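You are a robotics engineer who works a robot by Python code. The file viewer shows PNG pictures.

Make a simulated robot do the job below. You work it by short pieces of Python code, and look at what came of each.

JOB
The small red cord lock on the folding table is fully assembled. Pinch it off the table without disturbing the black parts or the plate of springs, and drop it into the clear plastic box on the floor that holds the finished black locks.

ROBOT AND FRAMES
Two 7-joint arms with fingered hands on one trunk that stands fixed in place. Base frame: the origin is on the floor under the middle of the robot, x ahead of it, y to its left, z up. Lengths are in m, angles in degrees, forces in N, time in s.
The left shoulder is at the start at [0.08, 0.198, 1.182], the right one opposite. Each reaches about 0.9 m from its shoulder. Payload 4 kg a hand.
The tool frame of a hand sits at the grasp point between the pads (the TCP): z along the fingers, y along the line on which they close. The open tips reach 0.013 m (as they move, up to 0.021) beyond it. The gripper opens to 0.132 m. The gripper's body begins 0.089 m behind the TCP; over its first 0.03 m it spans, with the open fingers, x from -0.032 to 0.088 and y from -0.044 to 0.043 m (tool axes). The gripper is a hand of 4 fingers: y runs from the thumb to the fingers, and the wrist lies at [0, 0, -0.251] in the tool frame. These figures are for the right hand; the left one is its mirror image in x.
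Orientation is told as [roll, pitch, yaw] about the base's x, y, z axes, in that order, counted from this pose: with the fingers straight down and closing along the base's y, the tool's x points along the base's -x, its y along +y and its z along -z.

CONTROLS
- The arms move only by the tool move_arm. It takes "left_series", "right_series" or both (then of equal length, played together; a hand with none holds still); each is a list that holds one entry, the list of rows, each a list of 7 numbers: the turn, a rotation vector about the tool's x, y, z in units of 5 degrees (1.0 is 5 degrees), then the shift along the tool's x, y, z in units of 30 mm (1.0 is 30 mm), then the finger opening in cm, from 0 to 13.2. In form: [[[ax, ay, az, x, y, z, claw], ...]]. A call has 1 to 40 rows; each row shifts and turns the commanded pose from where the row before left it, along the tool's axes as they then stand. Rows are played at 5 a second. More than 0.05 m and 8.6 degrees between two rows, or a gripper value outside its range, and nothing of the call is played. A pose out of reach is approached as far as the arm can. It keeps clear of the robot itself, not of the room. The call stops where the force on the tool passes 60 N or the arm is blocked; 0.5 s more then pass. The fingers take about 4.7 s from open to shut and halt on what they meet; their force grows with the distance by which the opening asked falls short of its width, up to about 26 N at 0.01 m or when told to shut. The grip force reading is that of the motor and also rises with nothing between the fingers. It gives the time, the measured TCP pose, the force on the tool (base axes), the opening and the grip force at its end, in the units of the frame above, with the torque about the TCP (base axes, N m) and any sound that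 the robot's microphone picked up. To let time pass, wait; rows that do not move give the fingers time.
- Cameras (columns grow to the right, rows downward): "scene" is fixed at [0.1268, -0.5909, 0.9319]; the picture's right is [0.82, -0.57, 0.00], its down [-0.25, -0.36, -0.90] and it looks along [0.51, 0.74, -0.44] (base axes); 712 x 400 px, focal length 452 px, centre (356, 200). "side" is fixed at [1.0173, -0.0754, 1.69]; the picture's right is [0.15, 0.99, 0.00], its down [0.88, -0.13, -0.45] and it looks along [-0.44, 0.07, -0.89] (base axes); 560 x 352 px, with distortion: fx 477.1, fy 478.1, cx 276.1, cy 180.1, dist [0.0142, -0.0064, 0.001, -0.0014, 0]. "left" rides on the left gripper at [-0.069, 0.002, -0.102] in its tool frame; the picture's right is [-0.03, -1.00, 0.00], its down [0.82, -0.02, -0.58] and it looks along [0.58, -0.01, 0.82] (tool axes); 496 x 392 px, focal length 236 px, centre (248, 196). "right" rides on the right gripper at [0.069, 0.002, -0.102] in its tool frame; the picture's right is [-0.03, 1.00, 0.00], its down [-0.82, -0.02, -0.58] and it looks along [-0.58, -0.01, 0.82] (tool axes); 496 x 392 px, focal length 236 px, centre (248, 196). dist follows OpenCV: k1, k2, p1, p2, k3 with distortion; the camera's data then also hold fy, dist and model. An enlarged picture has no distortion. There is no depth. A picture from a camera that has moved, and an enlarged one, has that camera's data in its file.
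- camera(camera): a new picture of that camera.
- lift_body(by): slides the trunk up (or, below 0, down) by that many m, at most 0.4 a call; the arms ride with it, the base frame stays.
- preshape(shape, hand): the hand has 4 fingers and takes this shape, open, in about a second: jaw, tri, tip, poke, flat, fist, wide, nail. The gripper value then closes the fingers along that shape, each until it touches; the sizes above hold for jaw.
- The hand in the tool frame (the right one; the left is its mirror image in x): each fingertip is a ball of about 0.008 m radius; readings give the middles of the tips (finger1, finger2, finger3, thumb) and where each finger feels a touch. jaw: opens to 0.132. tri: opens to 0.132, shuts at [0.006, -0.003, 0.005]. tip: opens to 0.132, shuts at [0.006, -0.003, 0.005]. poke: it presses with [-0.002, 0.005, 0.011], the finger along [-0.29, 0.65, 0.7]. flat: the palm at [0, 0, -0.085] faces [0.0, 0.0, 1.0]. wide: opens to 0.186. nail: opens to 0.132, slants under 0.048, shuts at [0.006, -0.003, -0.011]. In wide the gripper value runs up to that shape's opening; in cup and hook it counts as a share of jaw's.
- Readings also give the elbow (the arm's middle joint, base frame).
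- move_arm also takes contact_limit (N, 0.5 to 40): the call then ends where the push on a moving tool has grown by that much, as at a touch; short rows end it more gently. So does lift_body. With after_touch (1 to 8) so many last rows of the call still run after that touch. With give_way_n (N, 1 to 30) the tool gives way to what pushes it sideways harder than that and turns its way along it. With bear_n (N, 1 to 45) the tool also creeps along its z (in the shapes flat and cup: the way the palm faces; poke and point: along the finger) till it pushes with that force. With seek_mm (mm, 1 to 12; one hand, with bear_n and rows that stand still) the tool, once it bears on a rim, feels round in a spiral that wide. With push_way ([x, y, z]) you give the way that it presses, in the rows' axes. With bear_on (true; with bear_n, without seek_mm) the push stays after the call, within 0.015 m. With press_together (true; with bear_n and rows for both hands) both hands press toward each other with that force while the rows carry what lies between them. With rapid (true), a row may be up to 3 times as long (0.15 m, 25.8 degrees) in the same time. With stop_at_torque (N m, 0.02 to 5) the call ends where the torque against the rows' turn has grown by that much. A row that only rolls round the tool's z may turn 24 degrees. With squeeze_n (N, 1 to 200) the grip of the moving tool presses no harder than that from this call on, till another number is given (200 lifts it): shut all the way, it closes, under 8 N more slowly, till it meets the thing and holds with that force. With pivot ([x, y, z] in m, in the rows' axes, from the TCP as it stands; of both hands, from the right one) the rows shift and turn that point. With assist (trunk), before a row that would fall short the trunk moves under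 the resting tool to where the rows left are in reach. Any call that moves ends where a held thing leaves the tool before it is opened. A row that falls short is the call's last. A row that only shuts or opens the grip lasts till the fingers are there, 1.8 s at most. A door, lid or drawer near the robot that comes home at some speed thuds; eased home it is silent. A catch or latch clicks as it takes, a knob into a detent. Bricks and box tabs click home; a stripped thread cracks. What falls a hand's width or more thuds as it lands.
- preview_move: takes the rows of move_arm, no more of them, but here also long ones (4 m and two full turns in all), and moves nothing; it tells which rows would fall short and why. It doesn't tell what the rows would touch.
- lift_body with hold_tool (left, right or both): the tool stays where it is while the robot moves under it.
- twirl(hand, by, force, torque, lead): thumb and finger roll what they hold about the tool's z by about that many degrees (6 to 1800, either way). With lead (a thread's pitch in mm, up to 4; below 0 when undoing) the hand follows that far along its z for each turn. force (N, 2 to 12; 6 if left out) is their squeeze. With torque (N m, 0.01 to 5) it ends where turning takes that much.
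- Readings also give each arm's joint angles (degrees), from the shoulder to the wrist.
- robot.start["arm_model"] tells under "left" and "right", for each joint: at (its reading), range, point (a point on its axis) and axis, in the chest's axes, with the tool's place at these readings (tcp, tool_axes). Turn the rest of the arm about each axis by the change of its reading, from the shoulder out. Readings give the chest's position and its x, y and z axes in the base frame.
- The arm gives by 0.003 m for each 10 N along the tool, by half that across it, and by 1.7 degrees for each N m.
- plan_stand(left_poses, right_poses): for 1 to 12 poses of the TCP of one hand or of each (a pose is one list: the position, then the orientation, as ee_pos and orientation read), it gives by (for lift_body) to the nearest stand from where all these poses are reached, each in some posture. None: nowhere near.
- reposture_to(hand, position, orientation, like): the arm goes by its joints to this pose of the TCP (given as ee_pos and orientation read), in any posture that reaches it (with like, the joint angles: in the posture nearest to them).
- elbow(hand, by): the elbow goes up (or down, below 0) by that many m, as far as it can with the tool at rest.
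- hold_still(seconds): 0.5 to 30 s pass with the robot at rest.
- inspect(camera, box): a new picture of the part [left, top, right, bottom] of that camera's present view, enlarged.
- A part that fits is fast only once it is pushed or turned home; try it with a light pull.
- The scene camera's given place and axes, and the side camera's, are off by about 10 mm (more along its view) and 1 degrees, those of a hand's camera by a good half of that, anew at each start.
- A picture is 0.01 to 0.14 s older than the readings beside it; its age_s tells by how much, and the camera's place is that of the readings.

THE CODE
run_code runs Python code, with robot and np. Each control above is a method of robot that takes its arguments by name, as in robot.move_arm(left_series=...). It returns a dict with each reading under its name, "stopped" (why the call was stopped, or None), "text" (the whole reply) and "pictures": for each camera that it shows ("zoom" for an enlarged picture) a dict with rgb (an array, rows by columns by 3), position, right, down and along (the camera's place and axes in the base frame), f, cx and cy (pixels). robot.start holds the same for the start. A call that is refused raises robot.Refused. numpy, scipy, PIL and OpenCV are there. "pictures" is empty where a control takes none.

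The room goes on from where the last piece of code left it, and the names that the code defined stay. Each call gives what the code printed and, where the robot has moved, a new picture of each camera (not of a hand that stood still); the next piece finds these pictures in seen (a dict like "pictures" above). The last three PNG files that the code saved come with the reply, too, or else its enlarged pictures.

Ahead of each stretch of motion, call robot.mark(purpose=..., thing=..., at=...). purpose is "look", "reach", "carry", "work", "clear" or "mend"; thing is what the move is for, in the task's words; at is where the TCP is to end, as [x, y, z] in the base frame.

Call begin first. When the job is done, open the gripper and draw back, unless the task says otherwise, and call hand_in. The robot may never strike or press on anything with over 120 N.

Request:
begin()

```text
The code runs in /workdir/runs/start0.
t: 0.0
left_ee_pos: [0.4131, 0.2004, 0.7874]
left_orientation: [0.1, 0.0, -0.1]
left_wrist_force: [-0.2, 0.0, -0.1]
left_wrist_torque: [-0.02, 0.04, -0.02]
left_width: 0.1318
left_finger_force: 0.0
left_shape: jaw
left_fingertips: [[-0.0176, 0.0735, 0.0054], [0.0181, 0.0743, 0.0047], [0.0176, -0.074, 0.0052], [-0.0183, -0.074, 0.005]]
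left_joint angles: [0.4, -42.2, 88.5, 64.0, 56.2, -142.9, 145.7]
left_elbow: [0.1146, 0.2011, 0.9638]
right_ee_pos: [0.3646, -0.1335, 0.8376]
right_orientation: [-0.2, -0.1, 0.0]
right_wrist_force: [0.1, 0.3, -0.1]
right_wrist_torque: [0.01, -0.01, 0.01]
right_width: 0.1319
right_finger_force: 0.0
right_shape: jaw
right_fingertips: [[0.0178, 0.0739, 0.0052], [-0.0181, 0.0736, 0.005], [-0.0177, -0.0735, 0.0045], [0.0171, -0.0744, 0.0057]]
right_joint angles: [-12.9, -53.3, 95.1, 75.8, 72.1, -161.8, -5.0]
right_elbow: [0.0814, -0.1983, 0.9782]
trunk travel left (down, up): [-0.591, 0.249]
chest position: [0.002, 0.001, 1.1815]
chest axes: [[1.0, 0.0, -0.001], [0.0, 1.0, -0.0001], [0.001, 0.0001, 1.0]]
at 0 s; pictures: scene, right, left, side
```

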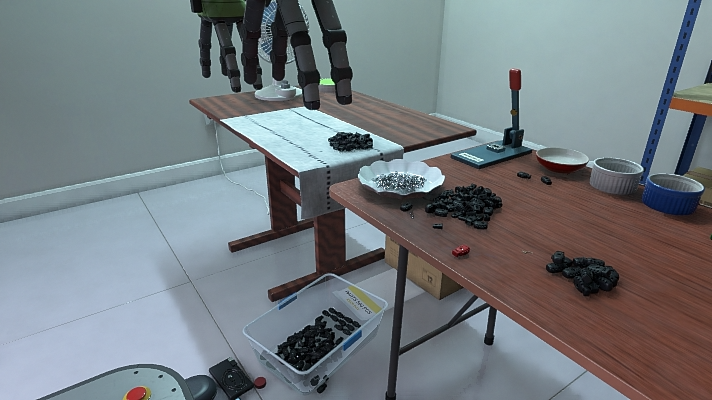

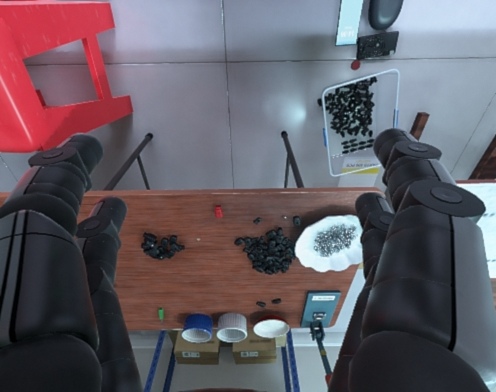

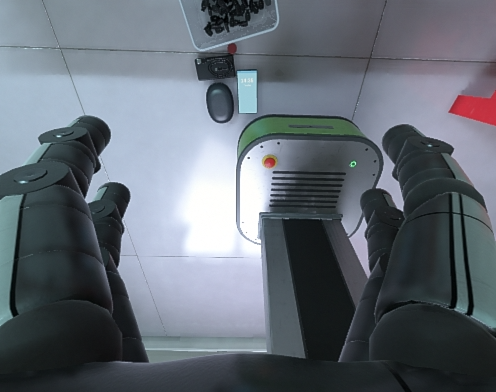

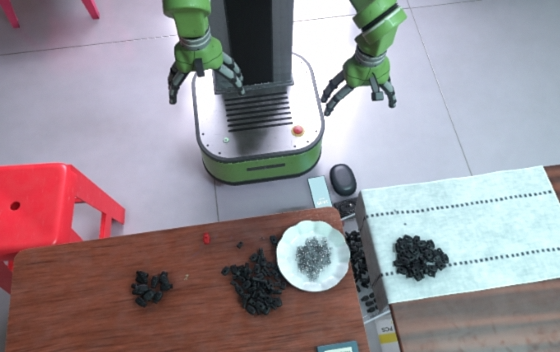

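```python
from PIL import Image
import cv2
S=robot.start
print(S.keys())
for k,p in S['pictures'].items():
    print(k,{a:(np.round(b,4).tolist() if a not in('rgb','model') else None) for a,b in p.items()})
print(S['arm_model'])
def save(p,n): Image.fromarray(p['rgb']).save(n)
z1=robot.inspect(camera='scene',box=[431,231,491,271])['pictures']['zoom']
z2=robot.inspect(camera='side',box=[177,218,237,258])['pictures']['zoom']
z3=robot.inspect(camera='right',box=[193,192,243,232])['pictures']['zoom']
for z in (z1,z2,z3): print({a:(np.round(b,4).tolist() if a not in('rgb','model') else np.shape(b)) for a,b in z.items()})
```

```text
dict_keys(['stopped', 'text', 't', 'left_ee_pos', 'left_orientation', 'left_wrist_force', 'left_wrist_torque', 'left_width', 'left_finger_force', 'left_shape', 'left_fingertips', 'left_joint angles', 'left_elbow', 'right_ee_pos', 'right_orientation', 'right_wrist_force', 'right_wrist_torque', 'right_width', 'right_finger_force', 'right_shape', 'right_fingertips', 'right_joint angles', 'right_elbow', 'trunk travel left (down, up)', 'chest position', 'chest axes', 'pictures', 'arm_model'])
scene {'position': [0.1268, -0.5909, 0.9319], 'right': [0.8239, -0.5667, 0.0], 'down': [-0.249, -0.3621, -0.8983], 'along': [0.5091, 0.7401, -0.4395], 'f': 452.5, 'cx': 356.0, 'cy': 200.0, 'age_s': 0.061, 'rgb': None}
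right {'position': [0.2965, -0.1322, 0.9404], 'right': [0.0239, 0.9997, -0.0006], 'down': [0.8151, -0.0191, 0.5789], 'along': [0.5787, -0.0143, -0.8153], 'f': 236.5, 'cx': 248.0, 'cy': 196.0, 'age_s': 0.045, 'rgb': None}
left {'position': [0.482, 0.2014, 0.889], 'right': [0.0252, -0.9997, 0.0008], 'down': [-0.815, -0.0201, 0.5791], 'along': [-0.579, -0.0151, -0.8152], 'f': 236.5, 'cx': 248.0, 'cy': 196.0, 'age_s': 0.046, 'rgb': None}
side {'position': [1.0173, -0.0754, 1.69], 'right': [0.1466, 0.9892, 0.0], 'down': [0.8837, -0.131, -0.4493], 'along': [-0.4444, 0.0659, -0.8934], 'f': 477.1, 'cx': 276.1, 'cy': 180.1, 'fy': 478.1, 'dist': [0.0142, -0.0064, 0.001, -0.0014, 0.0], 'model': None, 'age_s': 0.086, 'rgb': None}
{'left': {'at': [0.41, -42.19, 88.54, 64.04, 56.15, -142.93, 145.75], 'range': [[-107.0, 107.0], [-66.0, 124.0], [-26.0, 95.0], [2.0, 147.0], [-164.0, 164.0], [-164.0, 164.0], [-172.0, 172.0]], 'point': [[0.0787, 0.1974, 0.1003], [0.0788, 0.1974, 0.0002], [-0.0339, 0.1966, -0.1243], [0.1126, 0.1977, -0.214], [0.2167, 0.1984, -0.2137], [0.4111, 0.1998, -0.1412], [0.4112, 0.1998, -0.2112]], 'axis': [[-0.001, -0.0001, 1.0], [0.0071, -1.0, -0.0001], [0.0071, -1.0, -0.0001], [0.0071, -1.0, -0.0001], [-0.937, -0.0066, -0.3494], [-0.7165, -0.4874, 0.4991], [-0.0013, -0.0003, 1.0]], 'slides': [False, False, False, False, False, False, False], 'tcp': [0.4114, 0.1999, -0.3925], 'tool_axes': [[-1.0, 0.0001, -0.0013], [0.0001, 1.0, 0.0003], [0.0013, 0.0003, -1.0]]}, 'right': {'at': [-12.87, -53.3, 95.11, 75.83, 72.09, -161.78, -5.05], 'range': [[-107.0, 107.0], [-66.0, 124.0], [-26.0, 95.0], [2.0, 147.0], [-164.0, 164.0], [-164.0, 164.0], [-172.0, 172.0]], 'point': [[0.0787, -0.1976, 0.1003], [0.0788, -0.1976, 0.0002], [-0.0524, -0.2276, -0.1003], [0.083, -0.1967, -0.2013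], [0.1836, -0.1737, -0.1878], [0.3627, -0.1328, -0.0914], [0.363, -0.1329, -0.1614]], 'axis': [[0.001, 0.0001, -1.0], [0.2227, -0.9749, 0.0001], [0.2227, -0.9749, 0.0001], [0.2227, -0.9749, 0.0001], [0.8632, 0.1972, 0.4648], [0.8644, -0.0758, -0.4971], [0.0035, -0.0014, -1.0]], 'slides': [False, False, False, False, False, False, False], 'tcp': [0.3636, -0.1331, -0.3427], 'tool_axes': [[-1.0, -0.0013, -0.0035], [-0.0013, 1.0, -0.0014], [0.0035, -0.0014, -1.0]]}}
{'position': [0.1268, -0.5909, 0.9319], 'right': [0.8239, -0.5667, 0.0], 'down': [-0.249, -0.3621, -0.8983], 'along': [0.5091, 0.7401, -0.4395], 'f': 4525.0, 'cx': -694.0, 'cy': -310.0, 'age_s': 0.061, 'rgb': (400, 712, 3)}
{'position': [1.0173, -0.0754, 1.69], 'right': [0.1466, 0.9892, 0.0], 'down': [0.8837, -0.131, -0.4493], 'along': [-0.4444, 0.0659, -0.8934], 'f': 4185.6, 'cx': 885.2, 'cy': -331.4, 'age_s': 0.086, 'rgb': (350, 560, 3)}
{'position': [0.2965, -0.1322, 0.9404], 'right': [0.0239, 0.9997, -0.0006], 'down': [0.8151, -0.0191, 0.5789], 'along': [0.5787, -0.0143, -0.8153], 'f': 2317.6, 'cx': 542.0, 'cy': 39.2, 'age_s': 0.045, 'rgb': (392, 496, 3)}
at 0 s; pictures: 002_zoom.png, 003_zoom.png, 004_zoom.png
```

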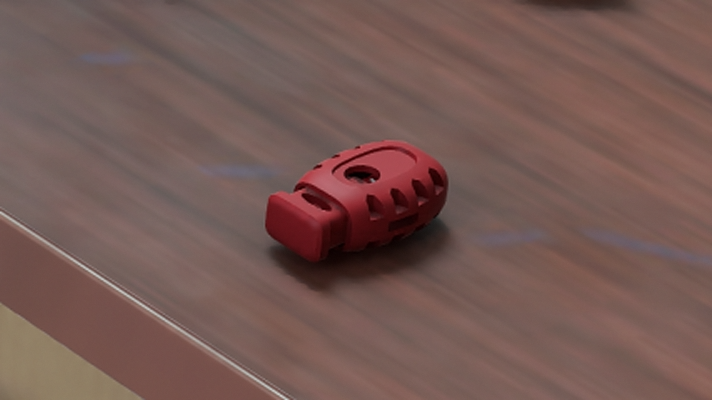

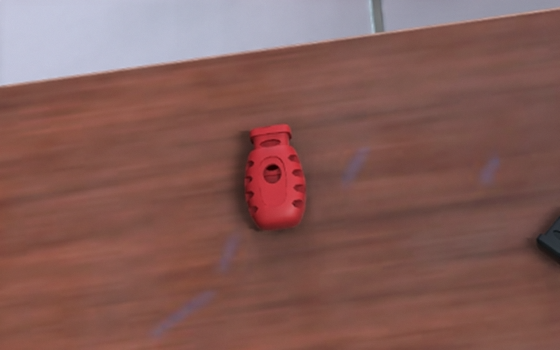

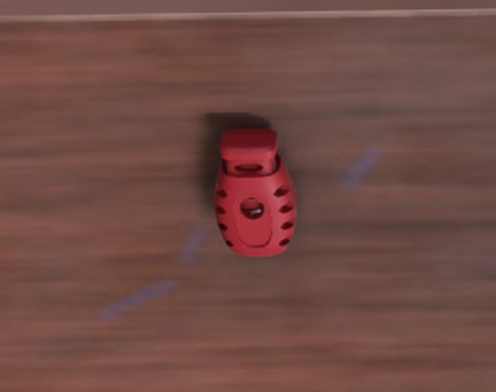

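```python
def ray(p,u,v):
    fy=p.get('fy',p['f'])
    x=(u-p['cx'])/p['f']; y=(v-p['cy'])/fy
    if 'dist' in p and p['dist'] is not None:
        K=np.array([[p['f'],0,p['cx']],[0,fy,p['cy']],[0,0,1.]])
        x,y=cv2.undistortPoints(np.array([[[u,v]]],float),K,np.array(p['dist'],float))[0,0]
    d=np.array(p['right'])*x+np.array(p['down'])*y+np.array(p['along'])
    return np.array(p['position'],float),d/np.linalg.norm(d)
def tri(*rs):
    A=np.zeros((3,3));b=np.zeros(3)
    for o,d in rs:
        M=np.eye(3)-np.outer(d,d);A+=M;b+=M@o
    X=np.linalg.solve(A,b)
    return X,[np.linalg.norm(np.cross(X-o,d)) for o,d in rs]
def onz(p,u,v,z):
    o,d=ray(p,u,v);return o+d*(z-o[2])/d[2]
def proj(p,X):
    r=np.array(X)-np.array(p['position']);z=r@np.array(p['along'])
    return np.array([p['cx']+p['f']*(r@np.array(p['right']))/z,p['cy']+p.get('fy',p['f'])*(r@np.array(p['down']))/z])
np.set_printoptions(precision=4,suppress=True)
a,b,c=ray(z1,362,175),ray(z2,272,173),ray(z3,251,208)
print(tri(a,b,c),tri(a,b),tri(a,c),tri(b,c),sep='\n')
# blue mark
a,b,c=ray(z1,240,171),ray(z2,356,166),ray(z3,362,167)
print(tri(a,b,c),tri(a,b),tri(a,c),tri(b,c),sep='\n')
zb1=robot.inspect(camera='scene',box=[200,260,440,400])['pictures']['zoom']
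zb2=robot.inspect(camera='right',box=[280,50,460,200])['pictures']['zoom']
zb3=robot.inspect(camera='left',box=[160,0,310,120])['pictures']['zoom']
```

```text
(array([ 0.5946, -0.195 ,  0.567 ]), [np.float64(0.006138819243117671), np.float64(0.007934180001015017), np.float64(0.008109031199036032)])
(array([ 0.5921, -0.1922,  0.5609]), [np.float64(0.004845834826667358), np.float64(0.0048458348266672835)])
(array([ 0.5978, -0.1987,  0.5649]), [np.float64(0.00575878820211708), np.float64(0.005758788202117378)])
(array([ 0.5946, -0.1926,  0.5773]), [np.float64(0.005854671127364436), np.float64(0.005854671127364471)])
(array([ 0.5925, -0.1724,  0.5568]), [np.float64(0.006141390540545168), np.float64(0.008346252212008042), np.float64(0.008248345227035056)])
(array([ 0.5899, -0.1693,  0.5507]), [np.float64(0.005116557498382021), np.float64(0.00511655749838188)])
(array([ 0.5958, -0.1761,  0.5545]), [np.float64(0.005713442204039444), np.float64(0.005713442204039544)])
(array([ 0.5924, -0.1702,  0.5673]), [np.float64(0.006210794017390526), np.float64(0.006210794017390516)])
at 0 s; pictures: 005_zoom.png, 006_zoom.png, 007_zoom.png
```

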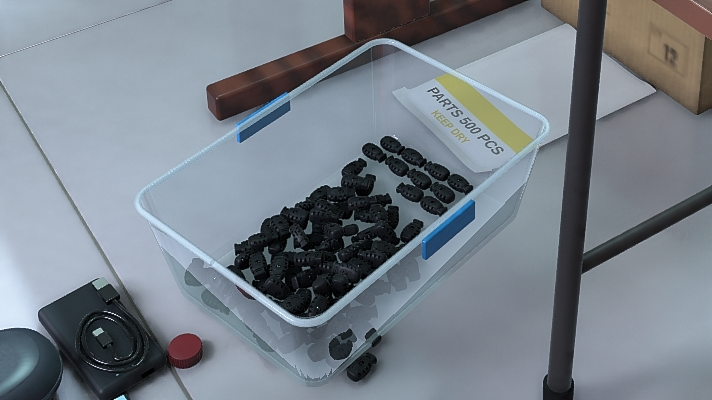

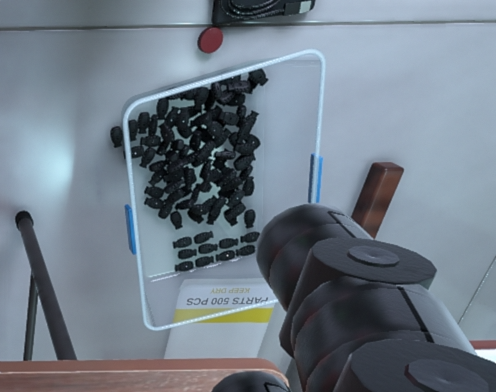

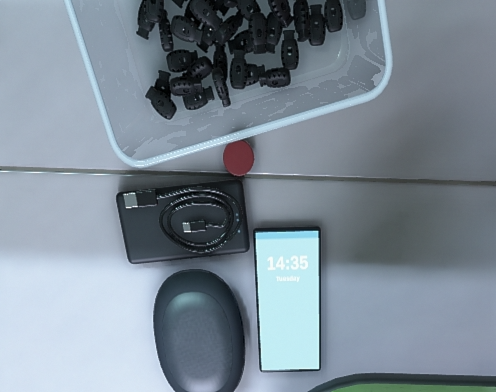

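```python
P=S['pictures']
A=tri(ray(zb1,137,203),ray(zb2,320,53),ray(zb3,130,164));print('A',A)
B=tri(ray(zb1,308,324),ray(zb2,127,103),ray(zb3,384,92));print('B',B)
C=tri(ray(zb1,548,124),ray(zb2,150,328));print('C',C)
print('D',onz(zb1,382,41,A[0][2]))
print('cap',tri(ray(zb1,185,346),ray(zb2,210,39),ray(zb3,239,157)))
print('cap',tri(ray(zb2,210,39),ray(zb3,239,157)))
for n,(u,v) in dict(corner=(335,209),edge1=(20,250),edge2=(200,222),side=(367,350),plate=(313,257),pile=(255,280),pile2=(152,288),one=(240,244)).items():
    print(n,onz(P['side'],u,v,0.558))
print('table2 corner',tri(ray(P['side'],361,190),ray(P['scene'],300,174)))
print('table2 far',tri(ray(P['side'],543,167),ray(P['scene'],221,121)))
print('table2 cloth',tri(ray(P['side'],389,302),ray(P['scene'],402,146)))
robot.inspect(camera='scene',box=[180,70,520,330]);robot.inspect(camera='side',box=[240,160,460,350])
```

```text
A (array([0.4175, 0.3466, 0.0828]), [np.float64(0.010364163583012544), np.float64(0.0015715625634586542), np.float64(0.009214699934331367)])
B (array([0.4742, 0.1222, 0.0866]), [np.float64(0.007969735715397597), np.float64(0.006149923100505823), np.float64(0.00941501487507158)])
C (array([0.7859, 0.2003, 0.1075]), [np.float64(0.007010532444024863), np.float64(0.007010532444024931)])
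D [0.733  0.4422 0.0828]
cap (array([ 0.4155,  0.2532, -0.0204]), [np.float64(0.011565559462213134), np.float64(0.004760438757523084), np.float64(0.012013479915631288)])
cap (array([ 0.4208,  0.2549, -0.0433]), [np.float64(0.005779863290858587), np.float64(0.0057798632908584655)])
corner [0.5587 0.1461 0.558 ]
edge1 [ 0.5516 -0.6431  0.558 ]
edge2 [ 0.5435 -0.2006  0.558 ]
side [0.9062 0.148  0.558 ]
plate [0.6761 0.0669 0.558 ]
pile [ 0.7117 -0.0812  0.558 ]
pile2 [ 0.6945 -0.3258  0.558 ]
one [ 0.6166 -0.1067  0.558 ]
table2 corner (array([0.5265, 0.2166, 0.5622]), [np.float64(0.010077442769652606), np.float64(0.010077442769652311)])
table2 far (array([0.5304, 0.7149, 0.5594]), [np.float64(0.010048393952585744), np.float64(0.01004839395258596)])
table2 cloth (array([0.8145, 0.2182, 0.5646]), [np.float64(0.005140100171341118), np.float64(0.005140100171341023)])
at 0 s; pictures: 008_zoom.png, 009_zoom.png
```

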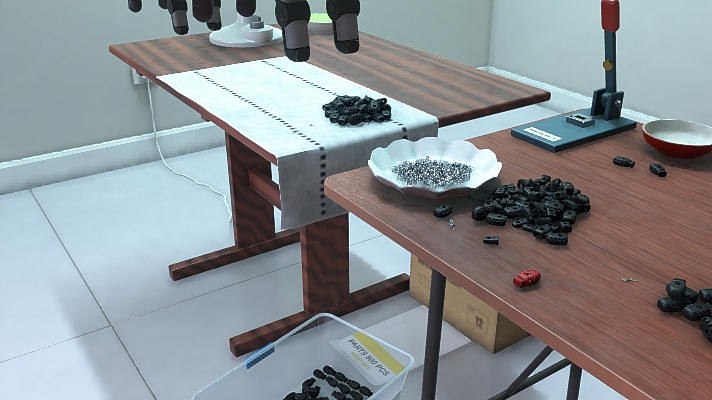

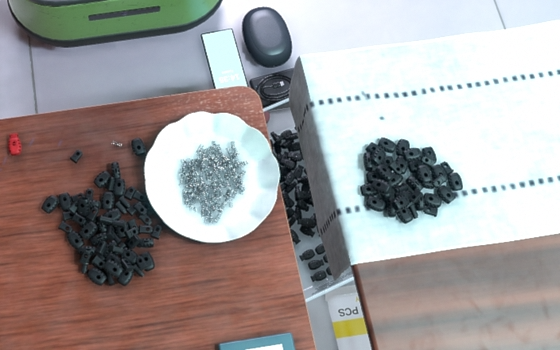

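```python
from scipy.spatial.transform import Rotation as Rot, Slerp
R0=np.diag([-1.,1,-1])
def Rof(o): return Rot.from_euler('xyz',o,degrees=True).as_matrix()@R0
print(Rof([0,-25,0])[:,2],Rof([0,-25,30])[:,2])
print('estop',tri(ray(P['scene'],138,394),ray(P['left'],269,162),ray(P['side'],298,131)))
for uv in [(205,150),(262,160),(318,140),(322,110)]: print(onz(P['side'],*uv,0.25))
print(robot.plan_stand(right_poses=[[0.6,-0.195,0.56,0,0,0]])['text'])
print(robot.plan_stand(left_poses=[[0.6,-0.195,0.56,0,0,0]])['text'])
print(robot.plan_stand(right_poses=[[0.54,0.23,0.11,0,-25,30]])['text'])
print(robot.plan_stand(right_poses=[[0.54,0.23,0.11,0,-25,15]])['text'])
print(robot.plan_stand(right_poses=[[0.54,0.23,0.11,0,-25,0]])['text'])
# lock's axis
for z,pts in ((z2,[(270,127),(277,229),(245,188),(306,183)]),(z3,[(249,132),(256,255),(215,205),(297,205)])):
    q=[onz(z,*p,0.563) for p in pts];d=q[1]-q[0]
    print(np.array(q),np.degrees(np.arctan2(d[1],d[0])),np.linalg.norm(d),np.linalg.norm(q[3]-q[2]))
```

```text
[ 0.4226  0.     -0.9063] [ 0.366   0.2113 -0.9063]
estop (array([0.1327, 0.1313, 0.2415]), [np.float64(0.003040596591353288), np.float64(0.016481169865784295), np.float64(0.016845332739358357)])
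[ 0.1487 -0.1971  0.25  ]
[ 0.2172 -0.0059  0.25  ]
[0.1663 0.2003 0.25  ]
[0.043  0.2384 0.25  ]
by: -0.3
by: None
by: None
by: None
by: None
[[ 0.5759 -0.1876  0.563 ]
 [ 0.6067 -0.1881  0.563 ]
 [ 0.5932 -0.1961  0.563 ]
 [ 0.5943 -0.1789  0.563 ]] -0.9845932080586608 0.030814639720029846 0.017276502649097976
[[ 0.5864 -0.1996  0.563 ]
 [ 0.6195 -0.2013  0.563 ]
 [ 0.6055 -0.2086  0.563 ]
 [ 0.6059 -0.1914  0.563 ]] -2.9772131761068437 0.033221418528832154 0.017257484025327854
at 0 s; pictures: scene, side
```

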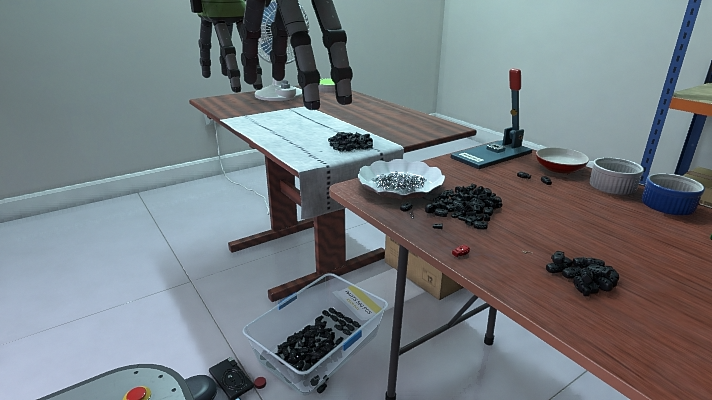

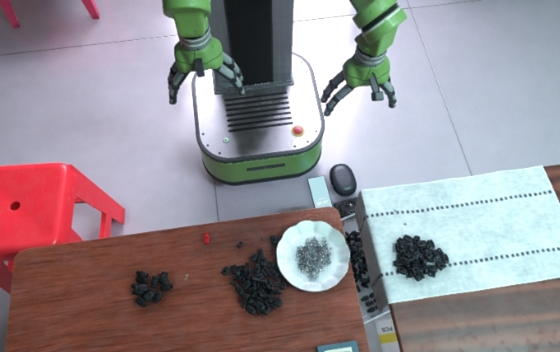

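```python
from scipy.optimize import least_squares
AM=S['arm_model']
def fk(h,q,cz):
    m=AM[h];pts=np.array(m['point']);ax=np.array(m['axis']);R=np.eye(3);t=np.zeros(3);out=[]
    for i in range(7):
        out.append(R@pts[i]+t)
        Ri=Rot.from_rotvec(ax[i]/np.linalg.norm(ax[i])*np.radians(q[i]-m['at'][i])).as_matrix()
        t=R@(pts[i]-Ri@pts[i])+t;R=R@Ri
    c=np.array([0.002,0.001,cz])
    return R@np.array(m['tcp'])+t+c,R@np.array(m['tool_axes']).T,np.array(out)+c
def ik(h,p,R,cz,q0=None,w=1e-5):
    m=AM[h];rg=np.array(m['range']);q0=np.clip(np.array(m['at'] if q0 is None else q0,float),rg[:,0]+.1,rg[:,1]-.1)
    def f(q):
        pp,RR,_=fk(h,q,cz)
        return np.r_[pp-p,0.2*Rot.from_matrix(RR@R.T).as_rotvec(),w*(q-q0)]
    r=least_squares(f,q0,bounds=(rg[:,0],rg[:,1]))
    return r.x,np.linalg.norm(r.fun[:6])
for cz in (1.0,0.95,0.92,0.9,0.88,0.85,0.8):
    q,e=ik('right',np.array([0.6,-0.195,0.56]),Rof([0,0,0]),cz);print(cz,q.round(0),round(e,4),fk('right',q,cz)[2][3])
for p,o in [([0.54,0.23,0.11],[0,-25,30]),([0.52,0.2,0.13],[0,-25,40]),([0.52,0.2,0.15],[0,-35,40]),([0.52,0.2,0.13],[0,-45,40]),([0.52,0.2,0.2],[0,-25,40]),([0.52,0.2,0.25],[0,-25,40]),([0.53,0.2,0.12],[0,-40,40]),([0.54,0.21,0.12],[0,-45,40])]:
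    q,e=ik('right',np.array(p),Rof(o),0.592);print(p,o,q.round(0),round(e,4),fk('right',q,.592)[2][[3,5]].round(2).tolist(),robot.plan_stand(right_poses=[p+o])['text'])
```

```text
1.0 [  -0.   17.   41.   43.   45. -127.  -45.] 0.0 [ 0.2939 -0.1959  0.7845]
0.95 [  -0.   18.   46.   44.   53. -139.  -37.] 0.0 [ 0.2991 -0.1959  0.7493]
0.92 [  -0.   19.   49.   44.   59. -146.  -31.] 0.0 [ 0.3036 -0.1959  0.7305]
0.9 [  -0.   19.   51.   44.   63. -152.  -27.] 0.0 [ 0.3068 -0.1959  0.7194]
0.88 [  -0.   20.   54.   42.   68. -157.  -22.] 0.0 [ 0.31   -0.1959  0.7099]
0.85 [  -0.   21.   59.   38.   74. -163.  -16.] 0.0 [ 0.3136 -0.1959  0.7001]
0.8 [  -0.   24.   71.   22.   74. -164.  -16.] 0.0 [ 0.3138 -0.1959  0.6995]
[0.54, 0.23, 0.11] [0, -25, 30] [-46.  21.  32.  38.  16. -80. -50.] 0.0 [[0.23, -0.04, 0.36], [0.45, 0.18, 0.34]] by: None
[0.52, 0.2, 0.13] [0, -25, 40] [-43.   9.  42.  47.  24. -87. -62.] 0.0 [[0.21, -0.08, 0.35], [0.44, 0.13, 0.36]] by: None
[0.52, 0.2, 0.15] [0, -35, 40] [-43.  -2.  48.  55.  20. -78. -65.] 0.0 [[0.18, -0.1, 0.33], [0.41, 0.11, 0.36]] by: None
[0.52, 0.2, 0.13] [0, -45, 40] [-43.  -8.  46.  57.  13. -59. -70.] 0.0 [[0.16, -0.12, 0.32], [0.38, 0.09, 0.31]] by: None
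[0.52, 0.2, 0.2] [0, -25, 40] [ -43.    8.   49.   51.   30. -100.  -57.] 0.0 [[0.22, -0.07, 0.37], [0.44, 0.13, 0.43]] by: None
[0.52, 0.2, 0.25] [0, -25, 40] [ -43.   10.   53.   53.   34. -110.  -52.] 0.0 [[0.22, -0.07, 0.38], [0.44, 0.13, 0.48]] by: None
[0.53, 0.2, 0.12] [0, -40, 40] [-42.  -3.  44.  53.  16. -64. -70.] 0.0 [[0.18, -0.11, 0.32], [0.41, 0.1, 0.31]] by: None
[0.54, 0.21, 0.12] [0, -45, 40] [-42.  -2.  42.  53.  13. -56. -72.] 0.0 [[0.18, -0.11, 0.32], [0.4, 0.1, 0.3]] by: None
at 0 s; pictures: scene, side
```

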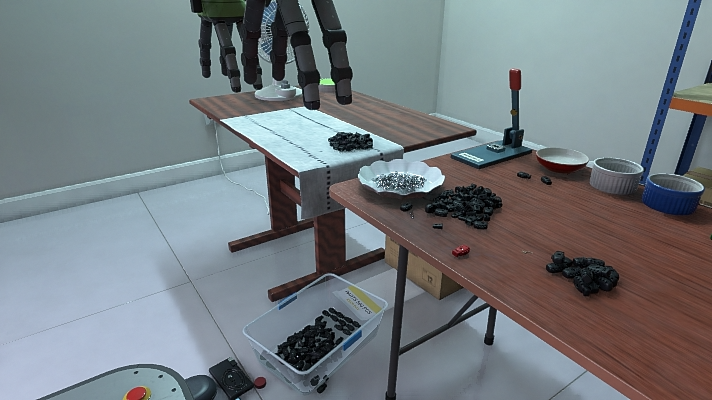

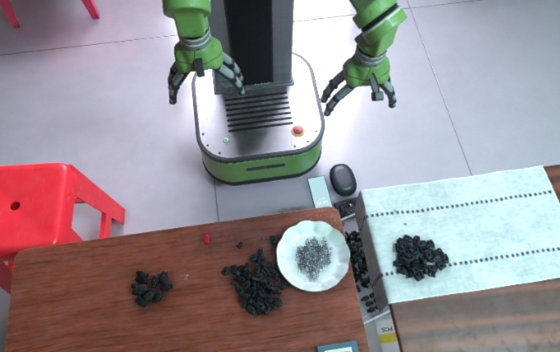

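```python
def ps(**k): return robot.plan_stand(**k)['text']
print('with left aside',ps(right_poses=[[0.52,0.2,0.13,0,-25,40]],left_poses=[[0.25,0.5,0.3,0,0,60]]))
print('left alone aside',ps(left_poses=[[0.25,0.5,0.3,0,0,60]]))
print('right outward same radius',ps(right_poses=[[0.52,-0.6,0.13,0,-25,-40]]))
print('right ahead same radius',ps(right_poses=[[0.67,-0.2,0.13,0,-25,0]]))
print('left at the box',ps(left_poses=[[0.52,0.2,0.13,0,-25,0]]))
for y in (-0.2,0,0.1,0.2):
    for z in (0.13,0.3,0.5,0.7):
        print(y,z,ps(right_poses=[[0.5,y,z,0,-25,np.degrees(np.arctan2(y+.2,.42))]]))
for z in (0.56,0.6,0.65): print(z,ps(right_poses=[[0.6,-0.195,z,0,0,0]]),ps(right_poses=[[0.61,-0.195,z,0,0,0]]),ps(right_poses=[[0.58,-0.195,z,0,0,0]]))
```

```text
with left aside by: None
left alone aside by: -0.3
right outward same radius by: -0.5
right ahead same radius by: -0.5
left at the box by: -0.5
-0.2 0.13 by: -0.5
-0.2 0.3 by: -0.3
-0.2 0.5 by: -0.1
-0.2 0.7 by: 0.0
0 0.13 by: -0.5
0 0.3 by: -0.3
0 0.5 by: -0.1
0 0.7 by: 0.0
0.1 0.13 by: -0.5
0.1 0.3 by: -0.4
0.1 0.5 by: -0.2
0.1 0.7 by: 0.0
0.2 0.13 by: None
0.2 0.3 by: None
0.2 0.5 by: None
0.2 0.7 by: -0.4
0.56 by: -0.3 by: -0.3 by: -0.3
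0.6 by: -0.3 by: -0.3 by: -0.2
0.65 by: -0.3 by: -0.3 by: -0.2
at 0 s; pictures: scene, side
```

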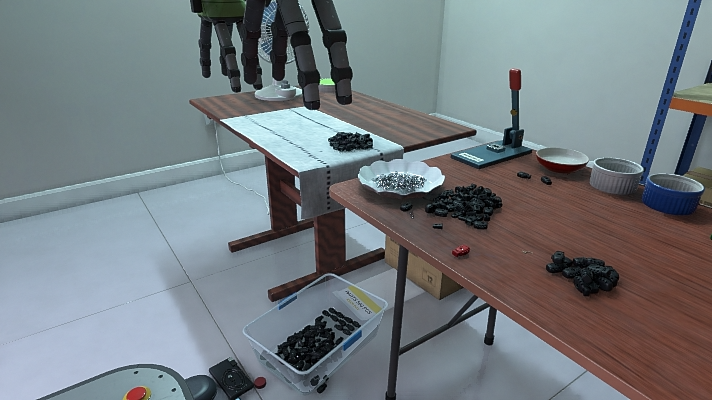

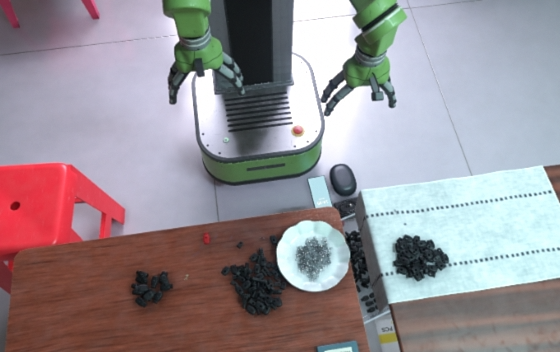

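```python
def rows_from(poses,claw):
    out=[];claw=np.broadcast_to(claw,(len(poses)-1,))
    for (p0,Ra),(p1,Rb),c in zip(poses[:-1],poses[1:],claw):
        out.append([*map(float,np.degrees(Rot.from_matrix(Ra.T@Rb).as_rotvec())/5),*map(float,Ra.T@(p1-p0)/0.03),float(c)])
    return out
def ease(n):
    t=np.linspace(0,1,n+1);return t*t*(3-2*t)
def path(ps_,Ra,Rb,n):
    # Bezier through control points, eased
    from math import comb
    ps_=np.array(ps_,float);k=len(ps_)-1;sl=Slerp([0,1],Rot.from_matrix([Ra,Rb]))
    return [(sum(comb(k,i)*s**i*(1-s)**(k-i)*ps_[i] for i in range(k+1)),sl(min(1,s)).as_matrix()) for s in ease(n)]
def pose(r,h): return np.array(r[h+'_ee_pos']),Rof(r[h+'_orientation'])
pr,Rr=pose(S,'right');pl,Rl=pose(S,'left')
for dz in (0.2,0.22,0.25):
    print(dz,robot.preview_move(right_series=[rows_from(path([pr,[0.615,-0.195,0.62+dz]],Rr,Rof([0,0,-2]),8)+path([[0.615,-0.195,0.62+dz],[0.615,-0.195,0.545+dz]],Rof([0,0,-2]),Rof([0,0,-2]),4)[1:],3)])['text'])
for dz in (0.5,0.55):
  for ang in (25,35,45):
    a=np.radians(ang);pl2=np.array([0.08+0.333*np.cos(a),0.2+0.333*np.sin(a),pl[2]])
    L=path([pl,pl2],Rl,Rof([0,0,ang]),8);L+= [L[-1]]*8
    Rp=path([pr,[0.42,0.1,0.86]],Rr,Rof([0,-10,30]),8)+path([[0.42,0.1,0.86],[0.53,0.21,0.12+dz]],Rof([0,-10,30]),Rof([0,-25,35]),8)[1:]
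    print(dz,ang,pl2,robot.preview_move(right_series=[rows_from(Rp,3)],left_series=[rows_from(L,13.2)])['text'])
```

```text
0.2 every row is in reach
right fingertips at the last pose, as now bent (base frame): [[0.6, -0.119, 0.741], [0.636, -0.121, 0.741], [0.631, -0.269, 0.741], [0.595, -0.267, 0.741]]
0.22 every row is in reach
right fingertips at the last pose, as now bent (base frame): [[0.6, -0.119, 0.761], [0.636, -0.121, 0.761], [0.631, -0.269, 0.761], [0.595, -0.267, 0.761]]
0.25 every row is in reach
right fingertips at the last pose, as now bent (base frame): [[0.6, -0.119, 0.791], [0.636, -0.121, 0.791], [0.631, -0.269, 0.791], [0.595, -0.267, 0.791]]
0.5 25 [0.3818 0.3407 0.7874] every row is in reach
left fingertips at the last pose, as now bent (base frame): [[0.365, 0.415, 0.783], [0.333, 0.4, 0.783], [0.396, 0.266, 0.784], [0.428, 0.281, 0.784]]
right fingertips at the last pose, as now bent (base frame): [[0.476, 0.263, 0.609], [0.502, 0.282, 0.625], [0.587, 0.161, 0.625], [0.561, 0.142, 0.609]]
0.5 35 [0.3528 0.391  0.7874] every row is in reach
left fingertips at the last pose, as now bent (base frame): [[0.324, 0.461, 0.783], [0.294, 0.441, 0.783], [0.379, 0.32, 0.784], [0.409, 0.34, 0.784]]
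right fingertips at the last pose, as now bent (base frame): [[0.476, 0.263, 0.609], [0.502, 0.282, 0.625], [0.587, 0.161, 0.625], [0.561, 0.142, 0.609]]
0.5 45 [0.3155 0.4355 0.7874] every row is in reach
left fingertips at the last pose, as now bent (base frame): [[0.275, 0.5, 0.783], [0.249, 0.474, 0.783], [0.354, 0.37, 0.783], [0.379, 0.395, 0.783]]
right fingertips at the last pose, as now bent (base frame): [[0.476, 0.263, 0.609], [0.502, 0.282, 0.625], [0.587, 0.161, 0.625], [0.561, 0.142, 0.609]]
0.55 25 [0.3818 0.3407 0.7874] every row is in reach
left fingertips at the last pose, as now bent (base frame): [[0.365, 0.415, 0.783], [0.333, 0.4, 0.783], [0.396, 0.266, 0.784], [0.428, 0.281, 0.784]]
right fingertips at the last pose, as now bent (base frame): [[0.476, 0.263, 0.659], [0.502, 0.282, 0.675], [0.587, 0.161, 0.675], [0.561, 0.142, 0.659]]
0.55 35 [0.3528 0.391  0.7874] every row is in reach
left fingertips at the last pose, as now bent (base frame): [[0.324, 0.461, 0.783], [0.294, 0.441, 0.783], [0.379, 0.32, 0.784], [0.409, 0.34, 0.784]]
right fingertips at the last pose, as now bent (base frame): [[0.476, 0.263, 0.659], [0.502, 0.282, 0.675], [0.587, 0.161, 0.675], [0.561, 0.142, 0.659]]
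0.55 45 [0.3155 0.4355 0.7874] every row is in reach
left fingertips at the last pose, as now bent (base frame): [[0.275, 0.5, 0.783], [0.249, 0.474, 0.783], [0.354, 0.37, 0.783], [0.379, 0.395, 0.783]]
right fingertips at the last pose, as now bent (base frame): [[0.476, 0.263, 0.659], [0.502, 0.282, 0.675], [0.587, 0.161, 0.675], [0.561, 0.142, 0.659]]
at 0 s; pictures: scene, side
```

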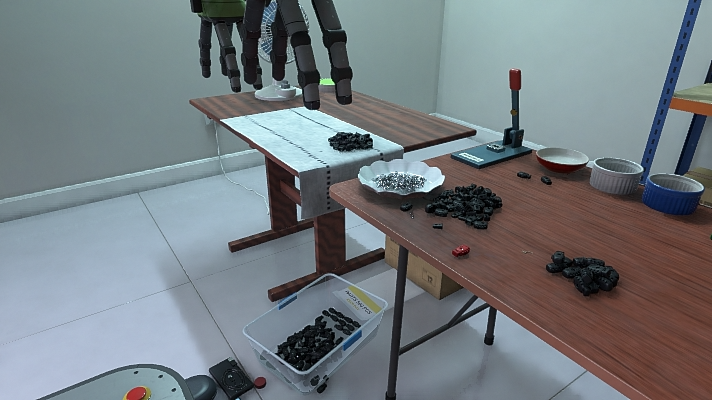

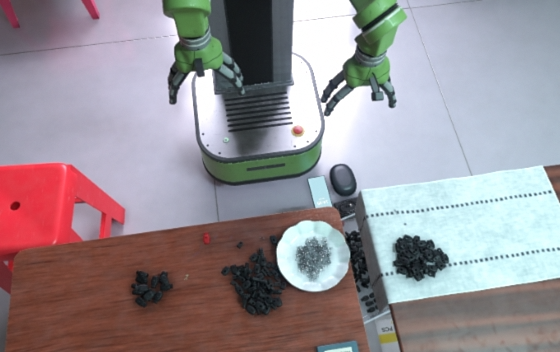

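```python
robot.mark(purpose='reach',thing='small red cord lock',at=[0.6,-0.195,0.56])
r=robot.preshape(shape='nail',hand='right')
r=robot.lift_body(by=-0.2);print(r['text'])
r1=r
c1=robot.camera(camera='right')['pictures']['right']
l1=robot.camera(camera='left')['pictures']['left']
def zoom(cam,p,X,w,h):
    u,v=proj(p,X);return robot.inspect(camera=cam,box=[int(u-w/2),int(v-h/2),int(u-w/2)+w,int(v-h/2)+h])['pictures']['zoom']
z4=zoom('right',c1,[0.6,-0.198,0.565],70,56)
```

```text
t: 3.9
left_ee_pos: [0.4125, 0.1998, 0.5883]
left_orientation: [0.1, 0.1, -0.1]
left_wrist_force: [-1.0, -0.2, -0.7]
left_wrist_torque: [-0.02, 0.01, -0.03]
left_width: 0.1318
left_finger_force: 0.2
left_shape: jaw
left_fingertips: [[-0.0176, 0.0735, 0.0054], [0.0181, 0.0743, 0.0047], [0.0176, -0.074, 0.0052], [-0.0183, -0.074, 0.005]]
left_joint angles: [0.4, -41.4, 86.7, 65.2, 56.6, -143.5, 146.2]
left_elbow: [0.1143, 0.2003, 0.7664]
right_ee_pos: [0.3652, -0.1333, 0.6389]
right_orientation: [-0.2, 0.0, 0.0]
right_wrist_force: [-0.2, -0.4, -0.4]
right_wrist_torque: [-0.02, 0.01, 0.01]
right_width: 0.1319
right_finger_force: 0.1
right_shape: nail
right_fingertips: [[0.0178, 0.0739, 0.0052], [-0.0181, 0.0736, 0.005], [-0.0177, -0.0735, 0.0045], [0.0171, -0.0744, 0.0057]]
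right_joint angles: [-12.9, -52.4, 93.6, 76.6, 72.9, -162.6, -4.3]
right_elbow: [0.0846, -0.1946, 0.777]
trunk travel left (down, up): [-0.391, 0.449]
chest position: [0.0015, 0.0003, 0.9851]
chest axes: [[1.0, 0.0, -0.0009], [0.0, 1.0, -0.0001], [0.0009, 0.0001, 1.0]]
at 4 s; pictures: scene, right, left, side, 070_zoom.png
```

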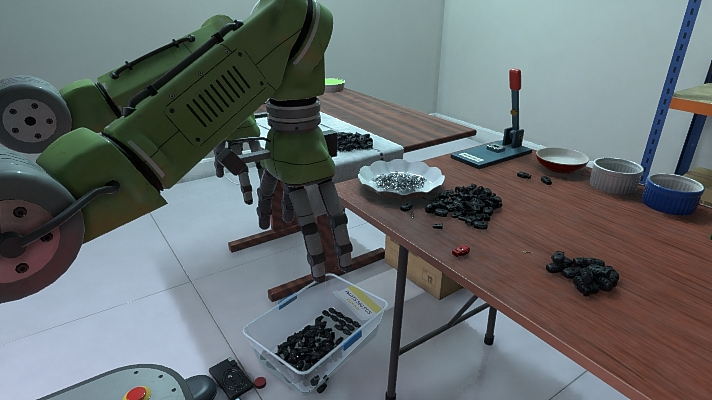

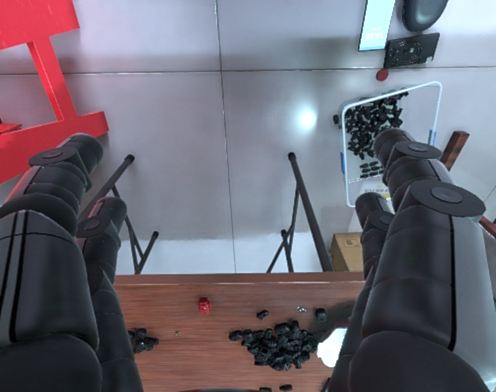

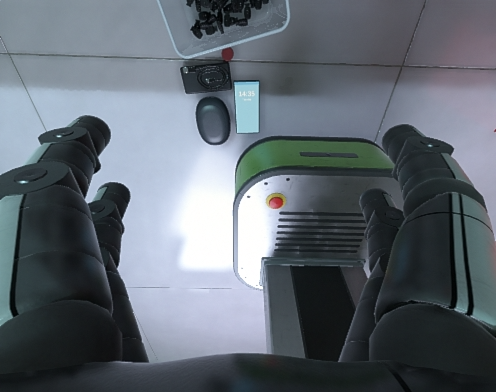

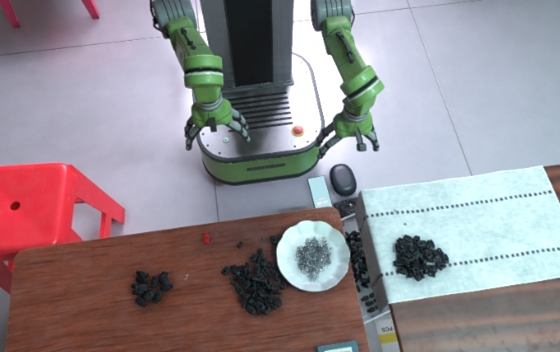

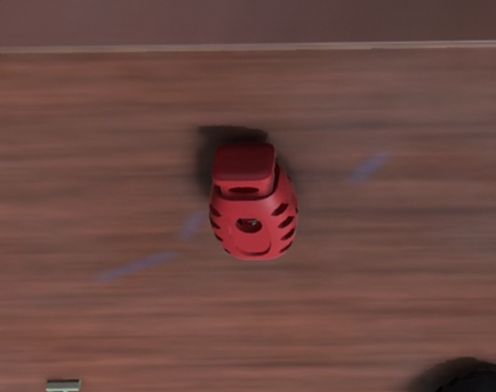

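```python
print(tri(ray(z3,251,208),ray(z4,248.5,225)))
print(tri(ray(z3,362,167),ray(z4,369,168)))
print(tri(ray(z3,138,300),ray(z4,137,267)))
sc1=robot.camera(camera='scene')['pictures']['scene'];sd1=robot.camera(camera='side')['pictures']['side']
p,R=pose(r1,'right');tips=[p+R@np.array(t) for t in r1['right_fingertips']];print(np.array(tips))
def draw(z,pts,n,rad=0.008):
    im=z['rgb'].copy()
    for X in pts:
        u,v=proj(z,X);d=(np.array(X)-z['position'])@np.array(z['along'])
        cv2.circle(im,(int(round(u)),int(round(v))),int(z['f']*rad/d),(255,255,0),1)
    Image.fromarray(im).save(n)
zt1=robot.inspect(camera='scene',box=[230,190,390,290])['pictures']['zoom'];draw(zt1,tips,'a.png')
zt2=robot.inspect(camera='side',box=[165,100,265,165])['pictures']['zoom'];draw(zt2,tips,'b.png')
draw(c1,tips,'c.png')
```

```text
(array([ 0.6011, -0.1988,  0.5699]), [np.float64(0.0011031715953130573), np.float64(0.0011031715953129745)])
(array([ 0.5984, -0.1763,  0.5602]), [np.float64(0.0010593324227981405), np.float64(0.0010593324227980928)])
(array([ 0.6349, -0.228 ,  0.5597]), [np.float64(0.0009939444081272114), np.float64(0.0009939444081271257)])
[[ 0.3474 -0.0594  0.6334]
 [ 0.3833 -0.0597  0.6336]
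 [ 0.3829 -0.2068  0.6347]
 [ 0.3481 -0.2077  0.6335]]
at 4 s; pictures: a.png, b.png, c.png
```

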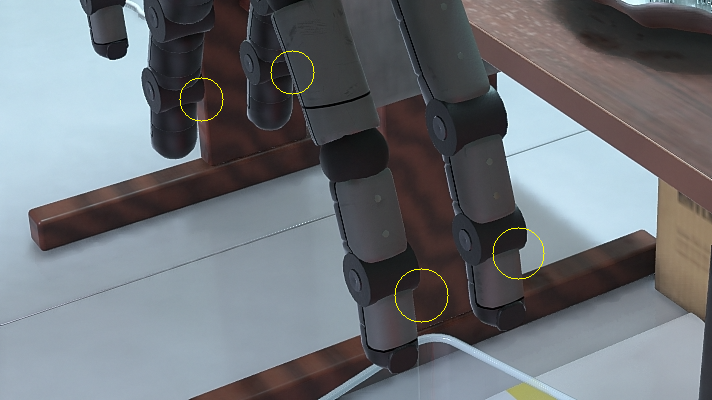

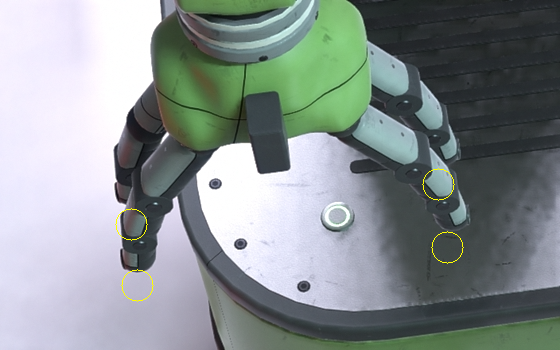

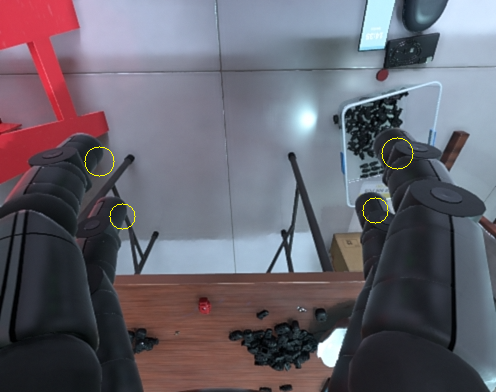

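```python
obs=[] # (camera, picture, u, v, name or known point, sigma in m at object)
def add(cam,z,uv,X,s=0.0005): obs.append((cam,z,np.array(uv,float),X,s))
for uv,t in zip([(173,137),(270,109),(498,305),(390,346)],tips): add('scene',zt1,uv,t,0.001)
for uv,t in zip([(446,147),(454,214),(138,256),(131,189)],tips): add('side',zt2,uv,t,0.0015)
for uv,t in zip([(391,146),(370,207),(112,211),(85,151)],tips): add('right',c1,uv,t,0.001)
for cam,z,uv in [('scene',z1,(362,175)),('side',z2,(272,173)),('right',z3,(251,208)),('right',z4,(248.5,225))]: add(cam,z,uv,'hole')
for cam,z,uv in [('scene',z1,(240,171)),('side',z2,(356,166)),('right',z3,(362,167)),('right',z4,(369,168))][1:]: add(cam,z,uv,'m1',0.001)
add('scene',z1,(240,171),'m1',0.0015)
for cam,z,uv in [('side',z2,(184,315)),('right',z3,(138,300)),('right',z4,(137,267))]: add(cam,z,uv,'m2',0.001)
for cam,z,uv in [('side',z2,(491,170)),('scene',z1,(105,58))]: add(cam,z,uv,'m3',0.001)
for cam,z,uv in [('scene',zb1,(185,346)),('right',zb2,(210,39)),('left',zb3,(239,157)),('right',c1,(382.5,74.5)),('left',l1,(227.5,53.5))]: add(cam,z,uv,'cap',0.003)
for cam,z,uv in [('scene',zb1,(138,203)),('right',zb2,(320,53)),('left',zb3,(130,163))]: add(cam,z,uv,'A',0.004)
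for cam,z,uv in [('scene',zb1,(308,323)),('right',zb2,(127,104)),('left',zb3,(384,90))]: add(cam,z,uv,'B',0.004)
for cam,z,uv in [('scene',zb1,(547,124)),('right',zb2,(150,328))]: add(cam,z,uv,'C',0.004)
for cam,z,uv in [('scene',P['scene'],(138,394)),('left',P['left'],(269,162)),('side',P['side'],(298,131)),('left',l1,(275.5,202))]: add(cam,z,uv,'estop',0.004)
for cam,z,uv in [('side',P['side'],(361,190)),('scene',P['scene'],(300,174))]: add(cam,z,uv,'t2',0.004)
def corr(z,c):
    M=np.array([z['right'],z['down'],z['along']]).T;M2=M@Rot.from_rotvec(c[3:]).as_matrix()
    d=dict(z);d.update(position=np.array(z['position'])+M@c[:3],right=M2[:,0],down=M2[:,1],along=M2[:,2]);return d
cams=['scene','side','right','left']
def ba():
    names=sorted({o[3] for o in obs if isinstance(o[3],str)})
    X0=[tri(*[ray(o[1],*o[2]) for o in obs if isinstance(o[3],str) and o[3]==n])[0] for n in names]
    sg=np.array([[.007,.007,.012]+[.012]*3]*2+[[.004]*3+[.007]*3]*2)
    def f(x):
        C=x[:24].reshape(4,6);Xs=dict(zip(names,x[24:].reshape(-1,3)));res=[]
        for cam,z,uv,X,s in obs:
            o,d=ray(corr(z,C[cams.index(cam)]),*uv);X=Xs[X] if isinstance(X,str) else X
            res.append(np.cross(X-o,d)/s)
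        return np.r_[np.ravel(res),(C/sg).ravel()]
    s=least_squares(f,np.r_[np.zeros(24),np.ravel(X0)],loss='soft_l1',f_scale=2)
    print('res',np.linalg.norm(s.fun[:-24].reshape(-1,3),axis=1).round(1))
    return dict(zip(cams,s.x[:24].reshape(4,6))),dict(zip(names,s.x[24:].reshape(-1,3)))
CC,XX=ba()
for k,v in {**CC,**XX}.items(): print(k,v)
zc=XX['hole'][2]-0.005
for cam,z,pts in (('side',z2,[(270,127),(277,229),(245,188),(306,183)]),('right',z3,[(249,142),(256,255),(215,205),(297,205)])):
    q=[onz(corr(z,CC[cam]),*p,zc) for p in pts];d=q[1]-q[0]
    print(np.array(q),np.degrees(np.arctan2(d[1],d[0])),np.linalg.norm(d),np.linalg.norm(q[3]-q[2]))
```

```text
res [0.7 0.7 1.7 1.2 1.  0.7 1.3 0.8 0.1 1.1 0.3 1.3 0.3 0.1 0.7 0.7 0.1 0.2
 0.2 0.  0.1 0.3 0.2 0.  0.  0.2 0.5 0.5 0.6 0.8 0.6 1.  0.5 0.7 0.7 0.4
 0.3 0.3 0.2 0.1 0.5 0.3 0.6 0.6]
scene [ 0.0054 -0.0132  0.0081  0.0001  0.003  -0.0003]
side [-0.0027  0.0026  0.011  -0.0108 -0.001   0.0052]
right [ 0.0028  0.0024  0.0026 -0.0048  0.0107 -0.0006]
left [ 0.      0.0035  0.001  -0.0082 -0.001  -0.0023]
A [0.4191 0.341  0.1083]
B [0.4758 0.1238 0.1086]
C [0.8006 0.2145 0.107 ]
cap [0.4173 0.2526 0.0036]
estop [0.1461 0.1298 0.2527]
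hole [ 0.6062 -0.1917  0.5704]
m1 [ 0.604  -0.1693  0.5604]
m2 [ 0.64   -0.2206  0.5603]
m3 [ 0.6109 -0.1318  0.5603]
t2 [0.5412 0.2092 0.5715]
[[ 0.5906 -0.1917  0.5654]
 [ 0.6209 -0.1923  0.5654]
 [ 0.6076 -0.2001  0.5654]
 [ 0.6087 -0.1832  0.5654]] -1.290025845708181 0.03022958396771874 0.017022462390821648
[[ 0.593  -0.1917  0.5654]
 [ 0.6236 -0.193   0.5654]
 [ 0.6096 -0.2003  0.5654]
 [ 0.61   -0.1832  0.5654]] -2.4121766138242267 0.030553632773227563 0.017136906957430725
at 4 s; pictures: none, as the robot has not moved
```

```python
p,R=pose(r1,'right')
robot.mark(purpose='reach',thing='small red cord lock',at=[0.614,-0.19,0.598])
pp=path([p,[0.58,-0.183,0.645],[0.614,-0.19,0.598]],R,Rof([0,0,-2]),18)
r=robot.move_arm(right_series=[rows_from(pp,np.linspace(12.6,2.8,18))]);print(r['text'])
r2=r
p,R=pose(r,'right');tips=[p+R@np.array(t) for t in r['right_fingertips']];print(np.array(tips))
c2=robot.camera(camera='right')['pictures']['right']
z5=zoom('right',corr(c2,CC['right']),[0.609,-0.192,0.585],150,120)
z6=zoom('scene',corr(sc1,CC['scene']),[0.609,-0.192,0.595],142,80)
z7=zoom('side',corr(sd1,CC['side']),[0.609,-0.192,0.595],96,60)
```

```text
t: 8.6
left_ee_pos: [0.4127, 0.1998, 0.5879]
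left_orientation: [0.1, 0.1, -0.1]
left_wrist_force: [0.4, 0.3, -0.2]
left_wrist_torque: [0.01, 0.0, 0.01]
left_width: 0.1318
left_finger_force: 0.1
left_shape: jaw
left_fingertips: [[-0.0176, 0.0735, 0.0054], [0.0181, 0.0743, 0.0047], [0.0176, -0.074, 0.0052], [-0.0183, -0.074, 0.005]]
left_joint angles: [0.4, -41.6, 86.8, 65.5, 56.6, -143.5, 146.2]
left_elbow: [0.114, 0.1984, 0.7667]
right_ee_pos: [0.6139, -0.1905, 0.5975]
right_orientation: [-0.1, -0.2, -1.9]
right_wrist_force: [0.3, -0.5, -0.1]
right_wrist_torque: [0.0, 0.0, 0.01]
right_width: 0.0256
right_finger_force: 0.0
right_shape: nail
right_fingertips: [[0.018, 0.0228, -0.0104], [-0.0183, 0.0221, -0.0108], [-0.0185, -0.0219, -0.0108], [0.0176, -0.022, -0.0104]]
right_joint angles: [-0.9, 21.8, 43.1, 43.1, 52.0, -137.5, -35.2]
right_elbow: [0.3098, -0.1926, 0.79]
right joints allow a turn about the tool's z of: [220.0, -150.0]
trunk travel left (down, up): [-0.391, 0.449]
chest position: [0.0021, -0.001, 0.9856]
chest axes: [[1.0, 0.0, -0.0023], [0.0, 1.0, -0.0001], [0.0023, 0.0001, 1.0]]
[[ 0.5966 -0.1671  0.6078]
 [ 0.6329 -0.169   0.6083]
 [ 0.6316 -0.213   0.6084]
 [ 0.5955 -0.2119  0.6079]]
at 9 s; pictures: scene, right, side, 078_zoom.png, 079_zoom.png, 080_zoom.png
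```

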